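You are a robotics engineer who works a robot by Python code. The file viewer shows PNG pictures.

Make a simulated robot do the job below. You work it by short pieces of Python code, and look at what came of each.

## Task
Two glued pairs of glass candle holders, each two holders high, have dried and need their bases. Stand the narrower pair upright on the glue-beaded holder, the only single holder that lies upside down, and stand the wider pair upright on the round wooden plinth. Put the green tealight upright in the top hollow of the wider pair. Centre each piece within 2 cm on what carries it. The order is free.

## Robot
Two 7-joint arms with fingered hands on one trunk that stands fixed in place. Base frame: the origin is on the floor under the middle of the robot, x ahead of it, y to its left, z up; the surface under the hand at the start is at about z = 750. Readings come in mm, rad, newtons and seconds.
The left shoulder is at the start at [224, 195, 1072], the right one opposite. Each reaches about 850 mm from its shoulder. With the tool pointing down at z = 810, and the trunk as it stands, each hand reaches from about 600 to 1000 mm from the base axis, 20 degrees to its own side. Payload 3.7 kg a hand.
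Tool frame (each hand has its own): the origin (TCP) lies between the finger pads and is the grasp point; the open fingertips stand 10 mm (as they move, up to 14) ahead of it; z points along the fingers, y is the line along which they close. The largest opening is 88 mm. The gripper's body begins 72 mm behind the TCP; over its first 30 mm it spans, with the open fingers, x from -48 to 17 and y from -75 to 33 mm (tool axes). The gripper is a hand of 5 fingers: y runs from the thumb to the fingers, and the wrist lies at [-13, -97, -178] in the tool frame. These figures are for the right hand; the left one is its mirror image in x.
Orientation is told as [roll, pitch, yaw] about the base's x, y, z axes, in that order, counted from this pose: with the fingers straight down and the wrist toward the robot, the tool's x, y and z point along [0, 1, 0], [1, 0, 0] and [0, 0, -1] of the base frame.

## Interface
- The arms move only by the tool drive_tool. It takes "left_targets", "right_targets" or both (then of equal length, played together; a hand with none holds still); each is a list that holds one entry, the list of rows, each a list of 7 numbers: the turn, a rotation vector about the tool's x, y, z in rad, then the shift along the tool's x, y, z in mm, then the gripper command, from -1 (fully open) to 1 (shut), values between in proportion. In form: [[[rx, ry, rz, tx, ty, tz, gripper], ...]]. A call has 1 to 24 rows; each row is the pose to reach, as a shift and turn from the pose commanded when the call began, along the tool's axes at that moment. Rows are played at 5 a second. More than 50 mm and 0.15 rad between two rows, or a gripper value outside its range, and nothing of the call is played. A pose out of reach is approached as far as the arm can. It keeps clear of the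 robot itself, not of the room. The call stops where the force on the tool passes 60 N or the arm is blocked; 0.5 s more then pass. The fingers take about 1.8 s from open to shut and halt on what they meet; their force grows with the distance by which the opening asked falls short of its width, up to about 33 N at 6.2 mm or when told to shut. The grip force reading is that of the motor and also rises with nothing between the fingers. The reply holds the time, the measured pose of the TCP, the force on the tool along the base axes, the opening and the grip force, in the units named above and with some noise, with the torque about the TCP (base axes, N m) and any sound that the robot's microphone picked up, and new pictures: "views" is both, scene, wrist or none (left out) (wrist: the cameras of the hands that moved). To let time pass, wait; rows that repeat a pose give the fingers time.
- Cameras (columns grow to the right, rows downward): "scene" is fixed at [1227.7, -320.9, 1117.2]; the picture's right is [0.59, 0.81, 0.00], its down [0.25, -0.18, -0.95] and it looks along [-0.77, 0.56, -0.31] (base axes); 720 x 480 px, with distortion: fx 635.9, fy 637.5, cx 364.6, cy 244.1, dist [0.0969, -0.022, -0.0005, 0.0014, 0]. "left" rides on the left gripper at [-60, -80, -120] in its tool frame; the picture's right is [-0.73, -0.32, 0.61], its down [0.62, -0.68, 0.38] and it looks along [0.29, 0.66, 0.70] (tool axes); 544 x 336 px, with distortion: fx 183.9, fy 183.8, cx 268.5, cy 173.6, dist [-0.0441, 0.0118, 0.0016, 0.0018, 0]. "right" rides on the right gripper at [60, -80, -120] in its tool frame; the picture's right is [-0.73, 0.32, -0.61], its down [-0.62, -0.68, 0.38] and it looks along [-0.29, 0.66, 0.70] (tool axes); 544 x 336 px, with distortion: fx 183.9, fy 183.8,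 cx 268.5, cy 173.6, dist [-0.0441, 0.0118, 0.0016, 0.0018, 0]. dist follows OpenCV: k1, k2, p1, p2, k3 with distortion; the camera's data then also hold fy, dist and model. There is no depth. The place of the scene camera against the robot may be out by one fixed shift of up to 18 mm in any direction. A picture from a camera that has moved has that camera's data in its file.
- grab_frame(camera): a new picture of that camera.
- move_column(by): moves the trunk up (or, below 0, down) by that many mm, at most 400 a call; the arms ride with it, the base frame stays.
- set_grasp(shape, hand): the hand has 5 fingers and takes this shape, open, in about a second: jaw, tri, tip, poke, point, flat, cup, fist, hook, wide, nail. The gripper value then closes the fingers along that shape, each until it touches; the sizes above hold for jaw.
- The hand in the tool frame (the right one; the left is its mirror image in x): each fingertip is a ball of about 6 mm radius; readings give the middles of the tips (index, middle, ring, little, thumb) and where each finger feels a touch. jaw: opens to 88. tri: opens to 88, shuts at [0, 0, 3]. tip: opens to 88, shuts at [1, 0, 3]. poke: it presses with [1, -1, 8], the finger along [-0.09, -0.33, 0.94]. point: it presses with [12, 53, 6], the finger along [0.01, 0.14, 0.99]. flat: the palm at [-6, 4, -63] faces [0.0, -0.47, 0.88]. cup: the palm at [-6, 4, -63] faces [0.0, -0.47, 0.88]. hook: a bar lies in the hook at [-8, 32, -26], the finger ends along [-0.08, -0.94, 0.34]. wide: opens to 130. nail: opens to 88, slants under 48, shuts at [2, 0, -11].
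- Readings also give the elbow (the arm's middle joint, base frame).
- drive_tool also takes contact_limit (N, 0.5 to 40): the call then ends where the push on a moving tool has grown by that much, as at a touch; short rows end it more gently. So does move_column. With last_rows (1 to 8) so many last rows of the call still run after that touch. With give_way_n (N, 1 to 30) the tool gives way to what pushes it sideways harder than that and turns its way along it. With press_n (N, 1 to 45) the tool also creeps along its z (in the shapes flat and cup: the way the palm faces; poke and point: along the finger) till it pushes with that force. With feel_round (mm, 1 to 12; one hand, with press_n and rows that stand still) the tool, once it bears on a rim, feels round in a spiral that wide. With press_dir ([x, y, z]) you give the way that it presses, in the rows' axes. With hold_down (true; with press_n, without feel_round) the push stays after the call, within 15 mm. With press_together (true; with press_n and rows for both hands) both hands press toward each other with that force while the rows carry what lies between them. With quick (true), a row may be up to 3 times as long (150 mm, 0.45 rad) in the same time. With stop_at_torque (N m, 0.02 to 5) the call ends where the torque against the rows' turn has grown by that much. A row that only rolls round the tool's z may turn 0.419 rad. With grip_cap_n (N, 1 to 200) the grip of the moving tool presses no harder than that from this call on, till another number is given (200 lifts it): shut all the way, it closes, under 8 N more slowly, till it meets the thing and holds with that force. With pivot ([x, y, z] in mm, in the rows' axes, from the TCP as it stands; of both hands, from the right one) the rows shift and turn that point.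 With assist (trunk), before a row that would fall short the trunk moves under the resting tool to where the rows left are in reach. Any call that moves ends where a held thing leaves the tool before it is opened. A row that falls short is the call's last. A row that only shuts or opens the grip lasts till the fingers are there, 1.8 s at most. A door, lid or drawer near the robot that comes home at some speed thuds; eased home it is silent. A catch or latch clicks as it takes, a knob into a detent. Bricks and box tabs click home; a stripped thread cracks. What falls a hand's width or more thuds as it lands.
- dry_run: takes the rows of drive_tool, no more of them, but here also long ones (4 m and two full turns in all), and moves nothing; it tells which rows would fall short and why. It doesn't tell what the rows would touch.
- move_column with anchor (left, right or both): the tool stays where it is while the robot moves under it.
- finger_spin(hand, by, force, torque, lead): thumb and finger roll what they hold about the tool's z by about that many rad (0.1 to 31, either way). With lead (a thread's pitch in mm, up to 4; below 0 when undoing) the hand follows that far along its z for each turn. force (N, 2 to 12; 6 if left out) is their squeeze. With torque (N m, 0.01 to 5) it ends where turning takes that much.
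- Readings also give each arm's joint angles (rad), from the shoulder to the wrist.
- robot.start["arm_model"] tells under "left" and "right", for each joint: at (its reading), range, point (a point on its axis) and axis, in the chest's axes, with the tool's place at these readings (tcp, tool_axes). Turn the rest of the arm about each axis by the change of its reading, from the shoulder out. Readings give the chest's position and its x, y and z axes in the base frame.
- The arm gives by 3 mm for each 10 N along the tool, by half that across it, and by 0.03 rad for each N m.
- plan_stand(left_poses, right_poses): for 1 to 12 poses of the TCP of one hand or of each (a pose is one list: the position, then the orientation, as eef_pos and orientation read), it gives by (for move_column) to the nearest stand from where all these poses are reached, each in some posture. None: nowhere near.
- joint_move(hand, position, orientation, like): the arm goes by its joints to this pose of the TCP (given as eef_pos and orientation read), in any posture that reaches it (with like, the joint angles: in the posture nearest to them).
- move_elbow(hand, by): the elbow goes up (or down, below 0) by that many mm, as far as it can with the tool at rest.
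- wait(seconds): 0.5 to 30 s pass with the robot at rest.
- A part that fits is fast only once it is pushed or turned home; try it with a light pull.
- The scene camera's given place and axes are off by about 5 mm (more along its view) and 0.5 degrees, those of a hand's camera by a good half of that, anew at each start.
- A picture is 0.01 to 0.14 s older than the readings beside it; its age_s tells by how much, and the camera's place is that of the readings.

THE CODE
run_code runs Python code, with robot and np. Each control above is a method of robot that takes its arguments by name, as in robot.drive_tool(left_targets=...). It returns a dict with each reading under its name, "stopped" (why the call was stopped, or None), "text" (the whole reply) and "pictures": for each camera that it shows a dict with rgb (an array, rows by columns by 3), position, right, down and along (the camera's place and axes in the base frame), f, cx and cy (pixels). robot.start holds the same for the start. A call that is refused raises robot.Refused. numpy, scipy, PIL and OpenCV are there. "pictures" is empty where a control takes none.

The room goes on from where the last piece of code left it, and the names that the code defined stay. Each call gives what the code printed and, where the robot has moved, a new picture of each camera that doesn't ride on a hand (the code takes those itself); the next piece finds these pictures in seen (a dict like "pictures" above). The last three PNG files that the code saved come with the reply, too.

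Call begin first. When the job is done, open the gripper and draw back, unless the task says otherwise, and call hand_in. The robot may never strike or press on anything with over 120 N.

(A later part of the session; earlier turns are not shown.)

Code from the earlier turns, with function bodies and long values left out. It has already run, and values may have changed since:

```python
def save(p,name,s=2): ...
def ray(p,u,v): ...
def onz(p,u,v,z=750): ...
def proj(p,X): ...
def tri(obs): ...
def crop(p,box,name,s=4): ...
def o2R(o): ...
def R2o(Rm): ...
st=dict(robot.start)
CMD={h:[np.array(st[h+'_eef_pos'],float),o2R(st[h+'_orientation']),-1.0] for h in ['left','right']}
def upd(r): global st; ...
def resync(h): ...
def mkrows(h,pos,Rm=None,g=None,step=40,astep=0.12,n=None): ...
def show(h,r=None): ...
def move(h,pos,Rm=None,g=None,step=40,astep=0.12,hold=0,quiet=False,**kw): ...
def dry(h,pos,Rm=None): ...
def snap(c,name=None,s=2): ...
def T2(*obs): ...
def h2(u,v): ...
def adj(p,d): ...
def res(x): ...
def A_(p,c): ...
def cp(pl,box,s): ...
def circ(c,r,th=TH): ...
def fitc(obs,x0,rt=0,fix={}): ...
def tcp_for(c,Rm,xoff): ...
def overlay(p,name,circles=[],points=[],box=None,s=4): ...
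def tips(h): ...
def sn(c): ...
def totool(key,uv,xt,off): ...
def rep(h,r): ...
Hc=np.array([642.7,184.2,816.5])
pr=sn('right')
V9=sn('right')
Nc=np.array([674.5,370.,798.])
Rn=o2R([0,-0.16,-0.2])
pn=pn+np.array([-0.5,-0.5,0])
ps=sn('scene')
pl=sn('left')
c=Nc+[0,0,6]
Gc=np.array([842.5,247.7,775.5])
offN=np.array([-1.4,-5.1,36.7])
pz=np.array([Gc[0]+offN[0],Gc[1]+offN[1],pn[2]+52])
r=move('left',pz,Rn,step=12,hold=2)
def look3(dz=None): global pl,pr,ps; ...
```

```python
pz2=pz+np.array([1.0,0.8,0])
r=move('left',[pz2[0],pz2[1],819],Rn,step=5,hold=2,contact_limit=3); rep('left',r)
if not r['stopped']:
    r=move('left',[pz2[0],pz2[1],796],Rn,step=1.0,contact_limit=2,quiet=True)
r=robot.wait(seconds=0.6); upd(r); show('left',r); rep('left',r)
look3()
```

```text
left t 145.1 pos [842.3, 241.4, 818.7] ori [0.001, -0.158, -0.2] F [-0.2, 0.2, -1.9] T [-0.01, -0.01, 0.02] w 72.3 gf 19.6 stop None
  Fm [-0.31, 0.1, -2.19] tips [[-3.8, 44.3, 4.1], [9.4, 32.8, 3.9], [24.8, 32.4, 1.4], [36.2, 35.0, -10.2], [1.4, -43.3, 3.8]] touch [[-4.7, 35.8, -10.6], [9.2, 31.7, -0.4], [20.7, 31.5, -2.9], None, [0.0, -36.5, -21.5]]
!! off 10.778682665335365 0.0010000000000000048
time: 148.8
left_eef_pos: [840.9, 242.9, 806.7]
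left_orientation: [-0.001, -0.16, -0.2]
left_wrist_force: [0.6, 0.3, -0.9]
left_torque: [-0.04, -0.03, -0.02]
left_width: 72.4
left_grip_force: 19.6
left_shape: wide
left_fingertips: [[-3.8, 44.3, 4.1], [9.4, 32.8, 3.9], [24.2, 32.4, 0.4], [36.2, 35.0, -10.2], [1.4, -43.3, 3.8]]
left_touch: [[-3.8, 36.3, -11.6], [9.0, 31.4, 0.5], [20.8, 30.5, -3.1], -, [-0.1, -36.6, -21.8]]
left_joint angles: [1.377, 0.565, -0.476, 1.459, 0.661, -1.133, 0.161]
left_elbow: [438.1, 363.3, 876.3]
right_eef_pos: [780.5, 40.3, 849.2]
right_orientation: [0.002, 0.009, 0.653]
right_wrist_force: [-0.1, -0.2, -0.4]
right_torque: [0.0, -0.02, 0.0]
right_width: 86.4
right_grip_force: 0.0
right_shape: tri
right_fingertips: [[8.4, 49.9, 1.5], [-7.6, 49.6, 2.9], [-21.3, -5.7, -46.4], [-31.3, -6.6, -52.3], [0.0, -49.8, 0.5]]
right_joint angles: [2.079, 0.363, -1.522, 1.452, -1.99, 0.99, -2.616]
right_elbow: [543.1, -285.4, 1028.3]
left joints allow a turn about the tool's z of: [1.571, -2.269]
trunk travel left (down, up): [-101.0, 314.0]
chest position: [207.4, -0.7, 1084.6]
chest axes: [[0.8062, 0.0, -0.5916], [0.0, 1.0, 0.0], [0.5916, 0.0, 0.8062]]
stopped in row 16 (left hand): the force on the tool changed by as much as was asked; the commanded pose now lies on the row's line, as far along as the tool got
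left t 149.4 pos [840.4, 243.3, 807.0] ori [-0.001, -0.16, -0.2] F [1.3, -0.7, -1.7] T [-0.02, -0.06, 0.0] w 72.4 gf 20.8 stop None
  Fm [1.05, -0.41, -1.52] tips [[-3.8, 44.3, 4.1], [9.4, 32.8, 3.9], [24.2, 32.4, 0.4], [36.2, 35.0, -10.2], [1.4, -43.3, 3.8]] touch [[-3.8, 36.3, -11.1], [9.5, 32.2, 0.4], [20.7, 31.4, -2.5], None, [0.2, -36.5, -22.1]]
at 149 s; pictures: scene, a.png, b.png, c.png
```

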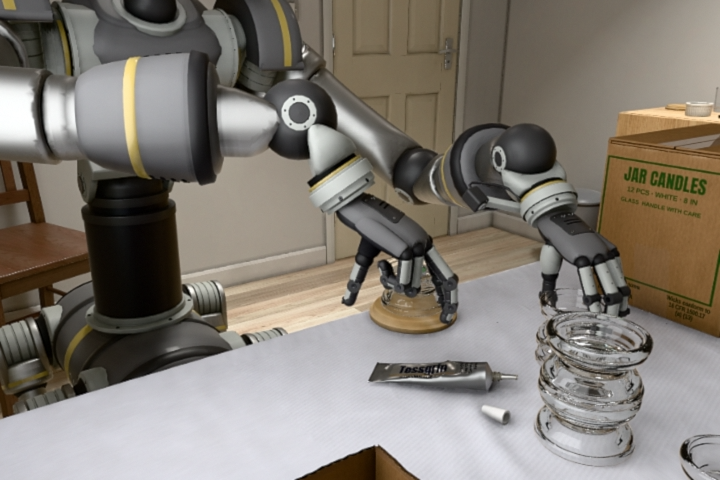

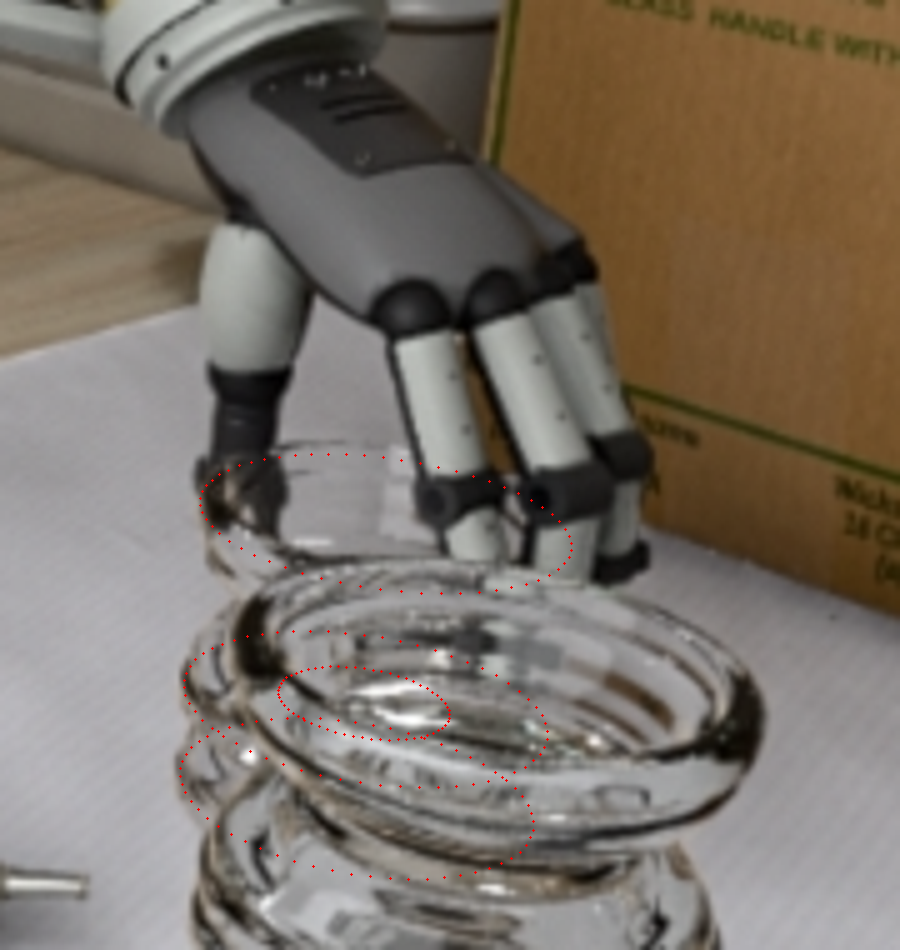

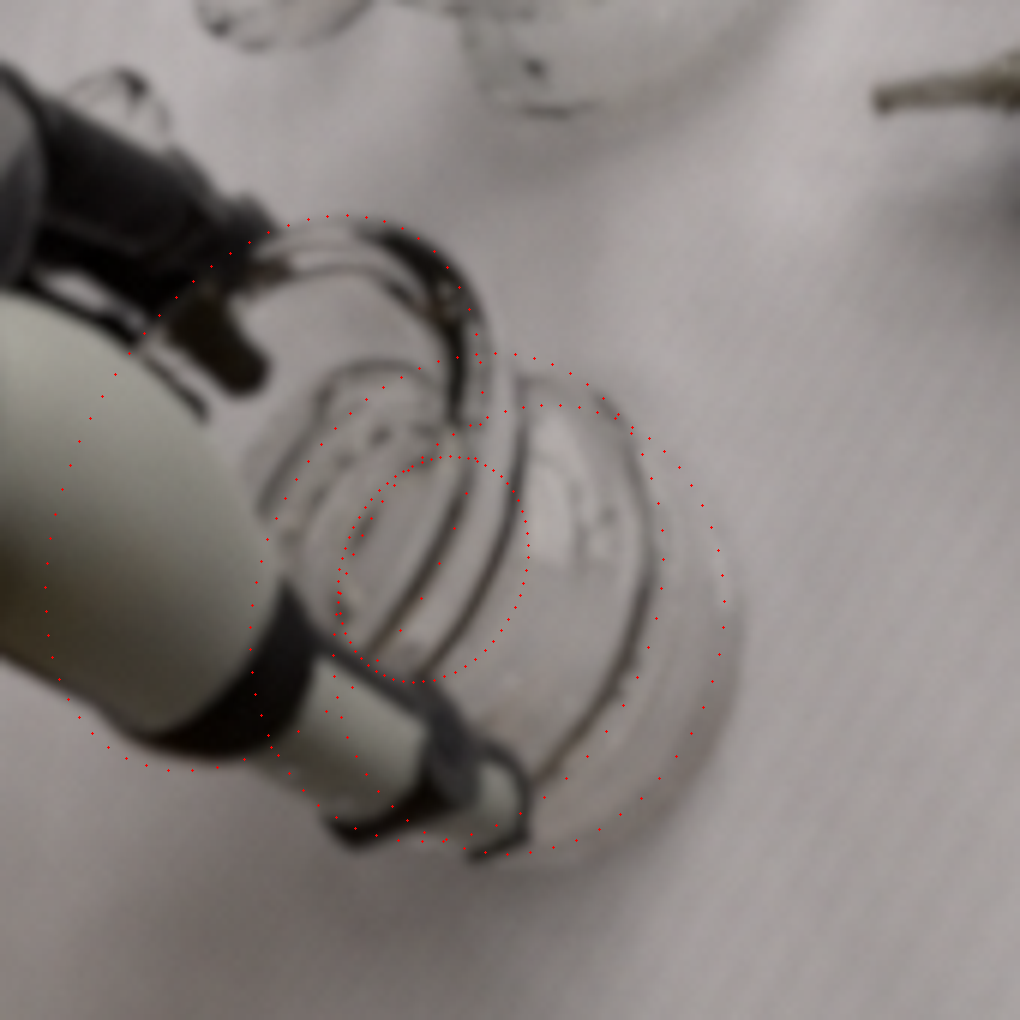

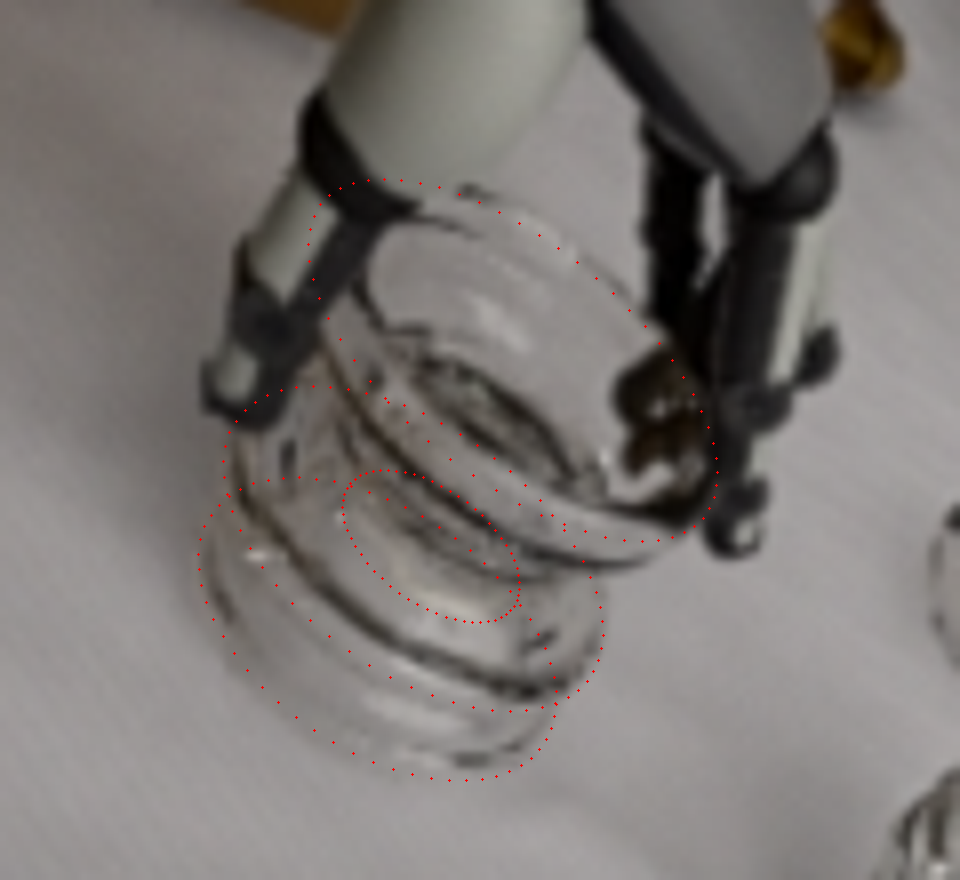

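```python
cur=CMD['left'][0].copy(); F=np.array(r['left_mean force'])
for i in range(8):
    d=np.r_[np.clip(F[:2]*1.0,-1.2,1.2)*(np.linalg.norm(F[:2])>0.4),-0.8 if F[2]<-0.3 else 0]
    if not d.any(): break
    cur=cur+d
    move('left',cur,Rn,step=2,hold=1,quiet=True)
    r=robot.wait(seconds=0.8); upd(r); F=np.array(r['left_mean force'])
    print(cur.round(1),r['left_eef_pos'],F,r['left_torque'])
look3()
```

```text
[842.  242.5 805.9] [842.2, 243.2, 805.6] [ 0.25 -0.4  -1.55] [-0.03, -0.02, 0.01]
[842.2 242.1 805.1] [843.4, 241.0, 804.6] [ 0.68 -0.62 -1.2 ] [-0.04, -0.04, 0.0]
[842.9 241.5 804.3] [842.3, 241.5, 803.6] [-0.89  0.21 -0.44] [-0.01, 0.01, 0.02]
[842.  241.7 803.5] [842.2, 241.6, 803.6] [-0.61  0.01  0.11] [-0.03, 0.01, 0.01]
[841.4 241.7 803.5] [842.3, 240.9, 804.2] [ 2.11 -0.16  2.11] [-0.02, -0.05, -0.01]
[842.6 241.5 803.5] [843.1, 240.9, 805.4] [-0.76 -0.19  0.72] [0.02, 0.01, -0.02]
[841.8 241.3 803.5] [843.0, 240.9, 805.2] [-0.52 -0.03  1.86] [0.0, 0.03, -0.01]
[841.3 241.3 803.5] [842.4, 241.3, 805.3] [ 1.13 -1.02  0.6 ] [-0.03, -0.05, 0.0]
at 160 s; pictures: scene, a.png, b.png, c.png
```

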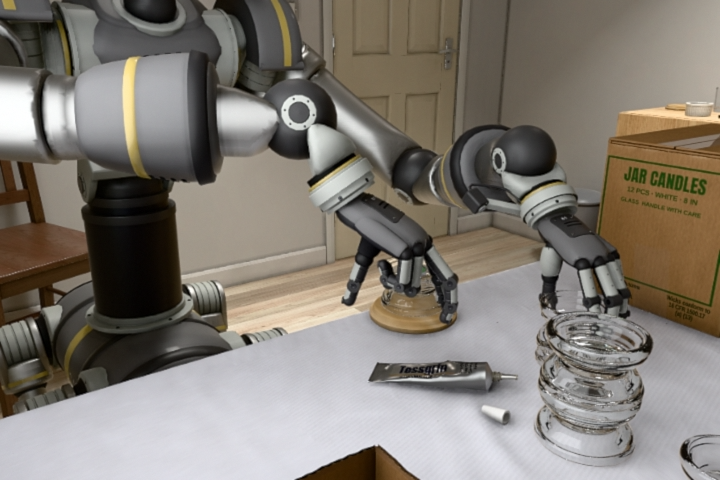

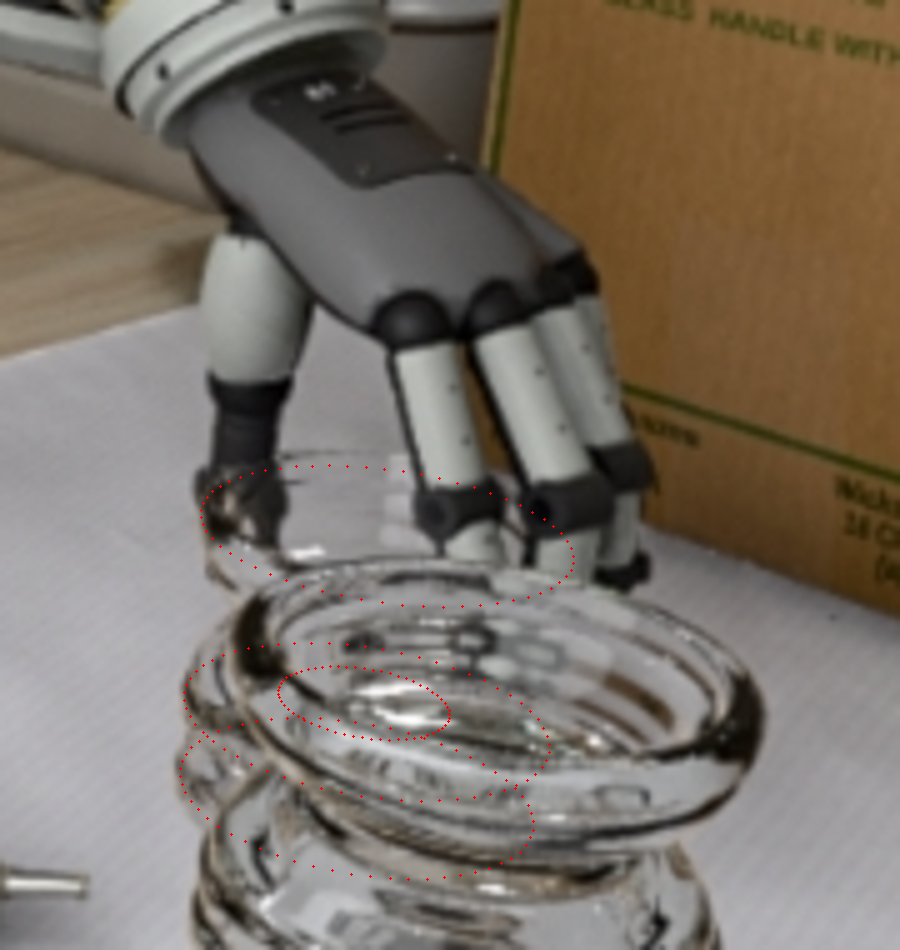

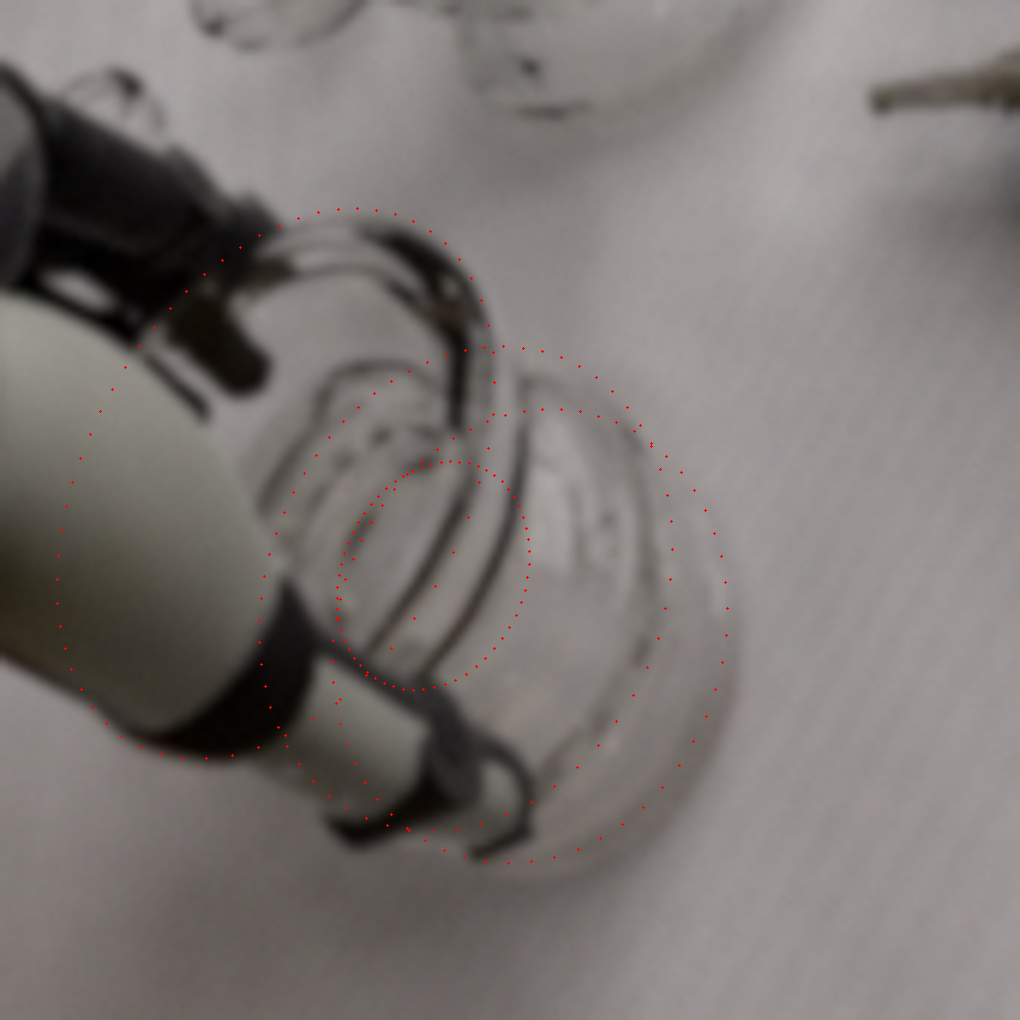

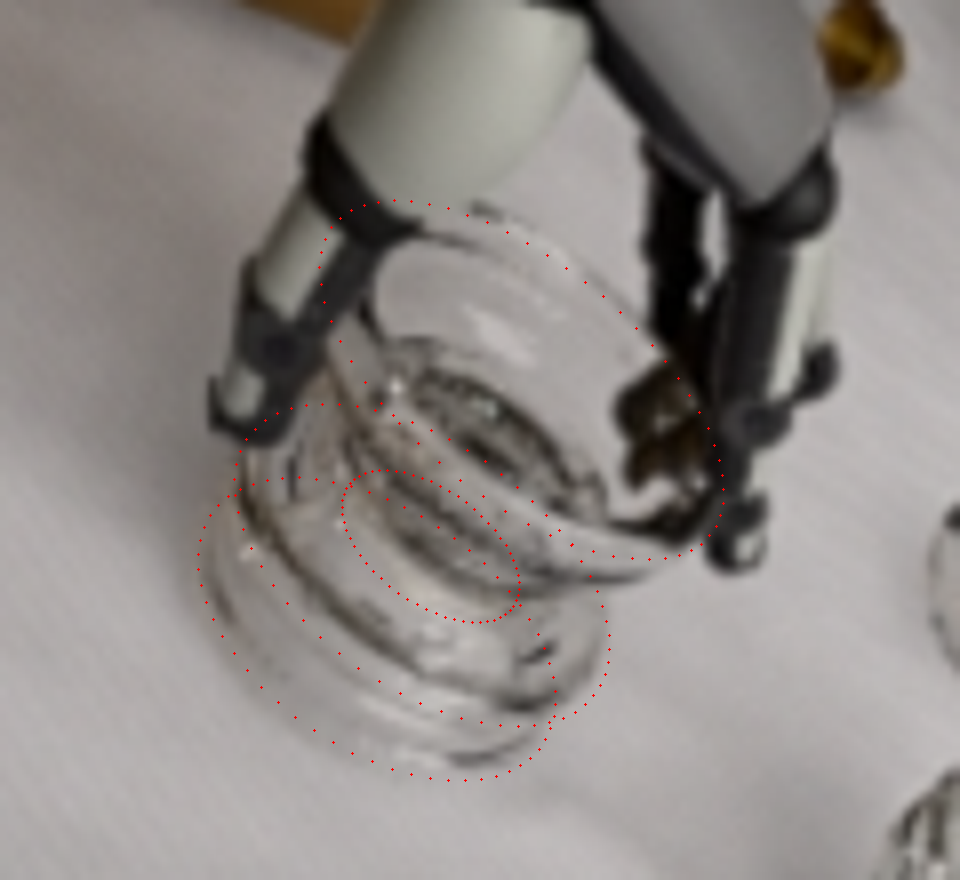

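```python
cur=cur+np.array([0.4,-0.2,0])
r=move('left',cur,Rn,g=-0.65,hold=3); rep('left',r)
look3()
r=move('left',cur+[0,0,65],Rn,step=8,contact_limit=3); rep('left',r)
if not r['stopped']:
    move('left',[790,270,930],Rn,step=20)
ps=sn('scene'); pl=sn('left'); pr=sn('right'); S5,V12,L5=ps,pr,pl
crop(ps,(500,260,680,400),'a.png',5)
u,v=proj(pr,Gc+[0,0,25])[0]; u=int(u);v=int(v); box12=(max(u-60,0),max(v-55,0),u+60,v+55); print(box12)
crop(pr,box12,'c.png',8); save(pl,'b.png')
```

```text
left t 162.0 pos [843.0, 241.7, 803.7] ori [0.0, -0.158, -0.201] F [-0.2, -1.1, 0.5] T [0.04, 0.0, 0.01] w 107.1 gf 0.0 stop None
  Fm [-0.25, -0.11, 0.21] tips [[-5.6, 59.1, -4.0], [9.3, 60.2, -2.1], [22.5, 59.7, -6.4], [35.9, 53.9, -21.5], [-0.2, -60.5, -4.0]] touch None
left t 165.0 pos [843.0, 241.3, 868.0] ori [0.0, -0.16, -0.201] F [0.3, 0.5, -0.2] T [0.02, 0.02, 0.0] w 106.9 gf 0.1 stop None
  Fm None tips [[-5.0, 58.8, -3.1], [9.3, 60.2, -2.1], [22.5, 59.7, -6.4], [35.9, 53.9, -21.5], [-0.2, -60.5, -4.0]] touch None
left t 166.5 pos [788.5, 269.6, 930.4] ori [-0.001, -0.158, -0.201] F [-0.6, 0.6, 0.6] T [0.01, -0.01, 0.0] w 106.8 gf 0.2 stop None
(160, 15, 280, 125)
at 166 s; pictures: scene, a.png, c.png, b.png
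```

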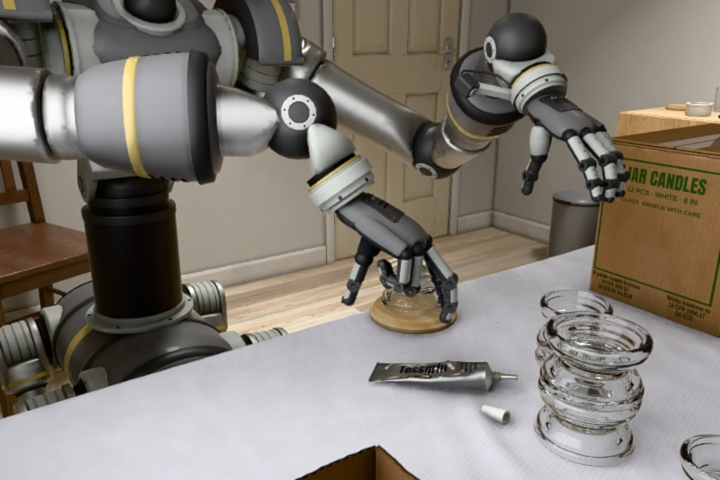

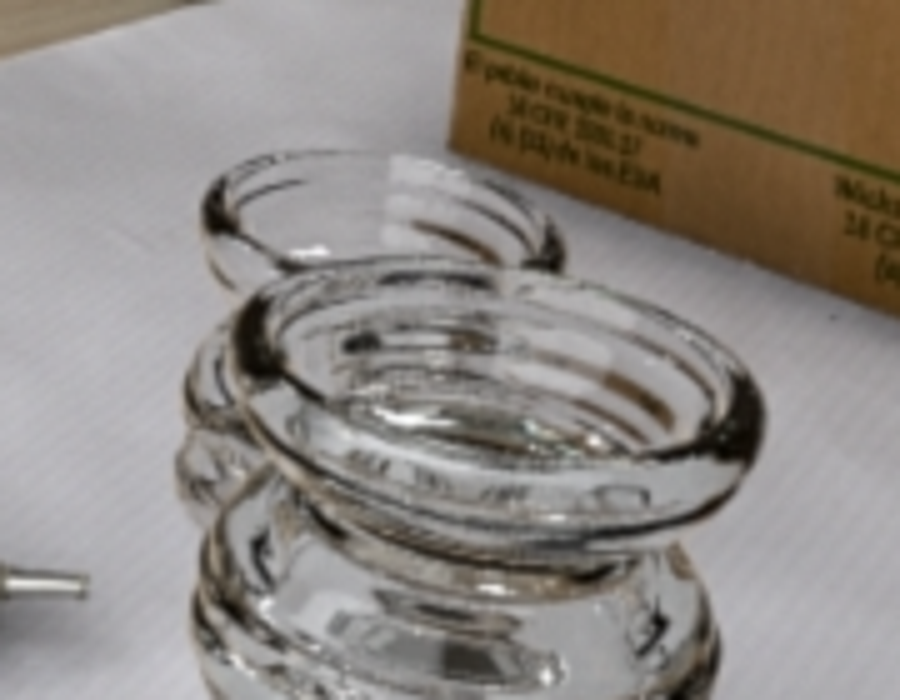

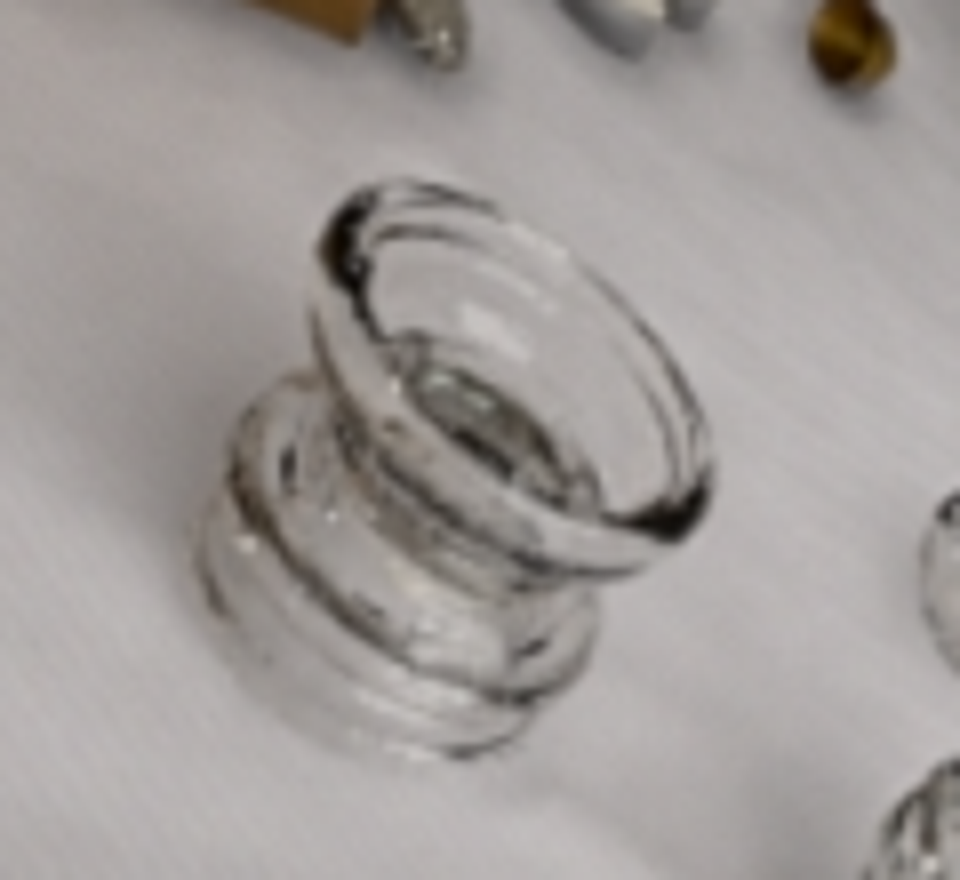

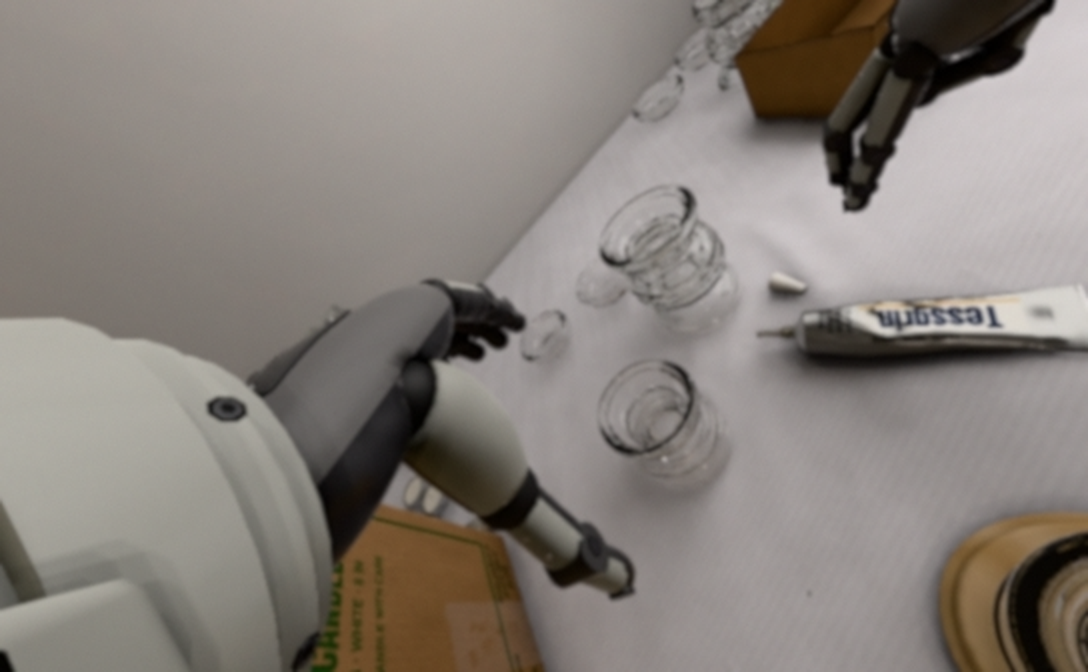

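```python
tS5=cp([(199,215),(220,175),(300,150),(380,152),(470,175),(540,210),(567,250)],(500,260),5)
t12=cp([(316,255),(345,200),(405,177),(490,200),(590,270),(680,370),(715,470),(700,525)],(160,15),8)
tL=[h2(*a) for a in [(597,420),(610,385),(645,362),(675,364),(697,392),(690,425),(660,450),(630,458),(605,445)]]
print('narrow top',fitc([(S5,tS5),(V12,t12),(L5,tL)],[842,247,817,38],4.))
move('left',[680,330,1000],o2R([0,0,-0.1]),g=-1,step=30)
move('left',[560,345,1050],o2R([0,0,0]),g=-1,step=30)
move('right',[750,20,930],o2R([0,0,0.55]),step=25)
move('right',[670,90,950],o2R([0,0,0.55]),step=25)
V13=sn('right')
move('right',[610,-120,1030],o2R([0,0,0.1]),g=-1,step=30)
r=robot.wait(seconds=3); upd(r)
ps=sn('scene')
cs=[(np.array([843,247.5,816.5]),38.3),(np.array([842.3,247.7,752.5]),37.5),(Hc,43),(Hc,19),(np.array([642.5,184,765]),51)]
overlay(ps,'a.png',cs,[],(350,230,670,400),4)
overlay(V13,'b.png',cs,[],(80,80,310,260),5)
t9=cp([(488,670),(505,625),(550,607),(595,625),(614,670),(595,712),(550,731),(505,712)],(60,40),4)
w9=cp([(390,660),(420,575),(480,532),(550,520),(630,555),(680,630),(678,720),(620,785),(530,806),(450,770),(405,715)],(60,40),4)
print('tealight',fitc([(V9,t9)],[642,184,816,19],0,{2:816.5}),'rim',fitc([(V9,w9)],[642,184,816,43],4.5,{2:816.5}))
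```

```text
narrow top (array([841.9, 246.4, 818.6,  37.3]), array([ 0.1, -0.4,  0.1,  0.2, -0.6, -0.1,  1.2, -0.1,  0.2,  1.3,  1.1,  0. ,  0.1,  0.3,  0.8, -0.5, -2.4, -1.8,  0.4,  1.5, -0.1, -2.5, -0.1,  0.9]))
left t 167.9 pos [678.8, 329.1, 999.2] ori [0.005, -0.002, -0.103] F [-0.3, -0.3, 0.3] T [0.01, -0.01, 0.04] w 130.1 gf 0.0 stop None
left t 169.3 pos [561.4, 345.3, 1050.1] ori [0.005, -0.002, 0.0] F [0.8, -0.2, 0.5] T [-0.03, 0.02, 0.02] w 130.1 gf 0.0 stop None
right t 170.5 pos [751.5, 21.3, 928.0] ori [-0.002, 0.01, 0.553] F [0.9, 0.5, 0.3] T [0.03, 0.02, -0.02] w 86.4 gf 0.0 stop None
right t 172.0 pos [670.3, 91.1, 951.5] ori [-0.002, 0.009, 0.555] F [-0.8, 0.1, 0.1] T [0.01, -0.01, 0.03] w 86.4 gf 0.1 stop None
right t 174.0 pos [612.8, -118.5, 1032.3] ori [0.0, 0.006, 0.105] F [-0.1, -0.2, -0.7] T [0.02, -0.01, 0.03] w 86.4 gf 0.0 stop None
tealight (array([639.6, 181. , 816.5,  18.7]), array([-0.2, -0.1, -0.1,  0.2,  0.1, -0.3,  0.1,  0.3])) rim (array([641.6, 184.3, 816.5,  43.1]), array([ 0.5,  0.4, -0.2,  0.3, -0.6, -0.5,  0.8,  0.2,  0.1, -0.9, -0.3]))
at 177 s; pictures: scene, a.png, b.png
```

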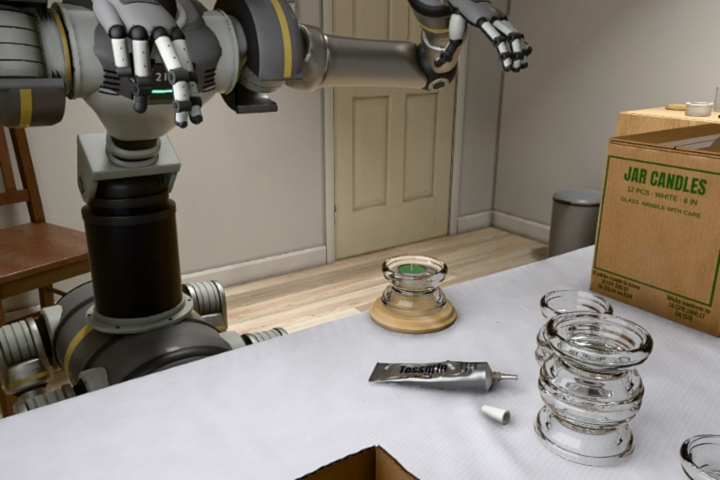

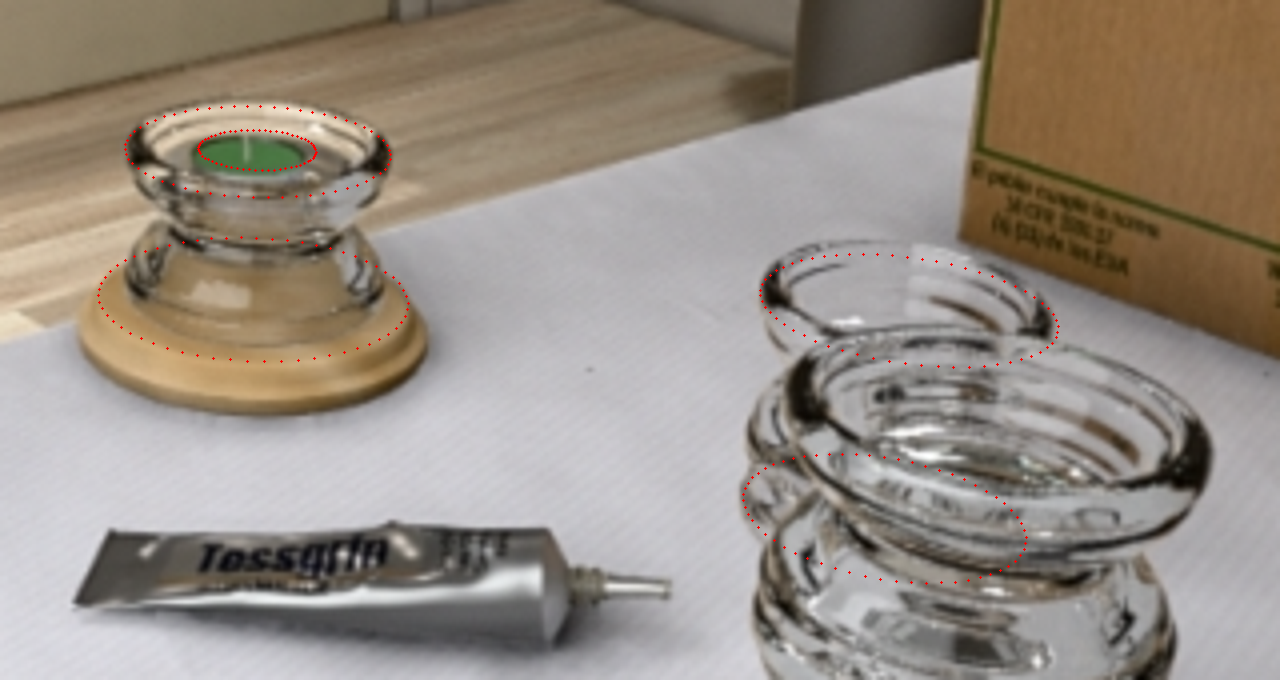

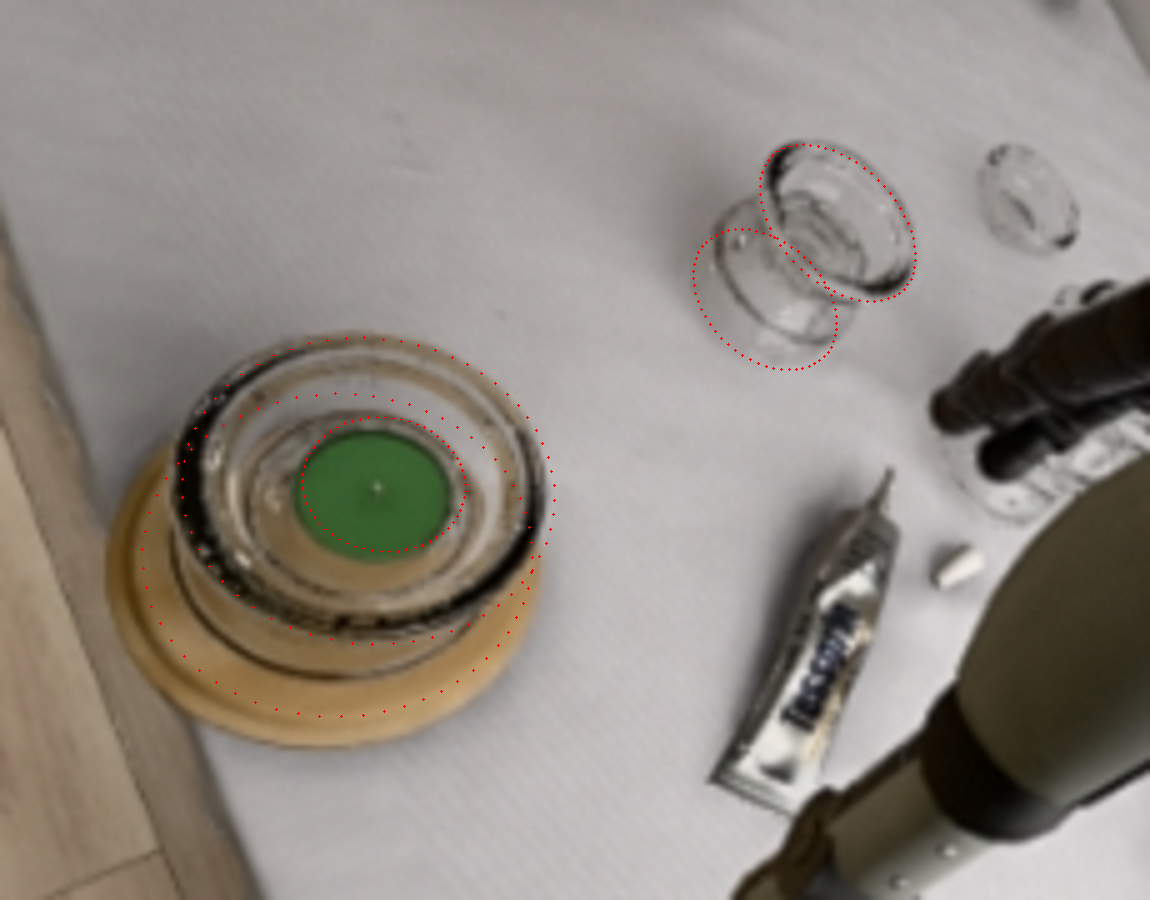

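Request:
hand_in()

```text
Handed in.
```

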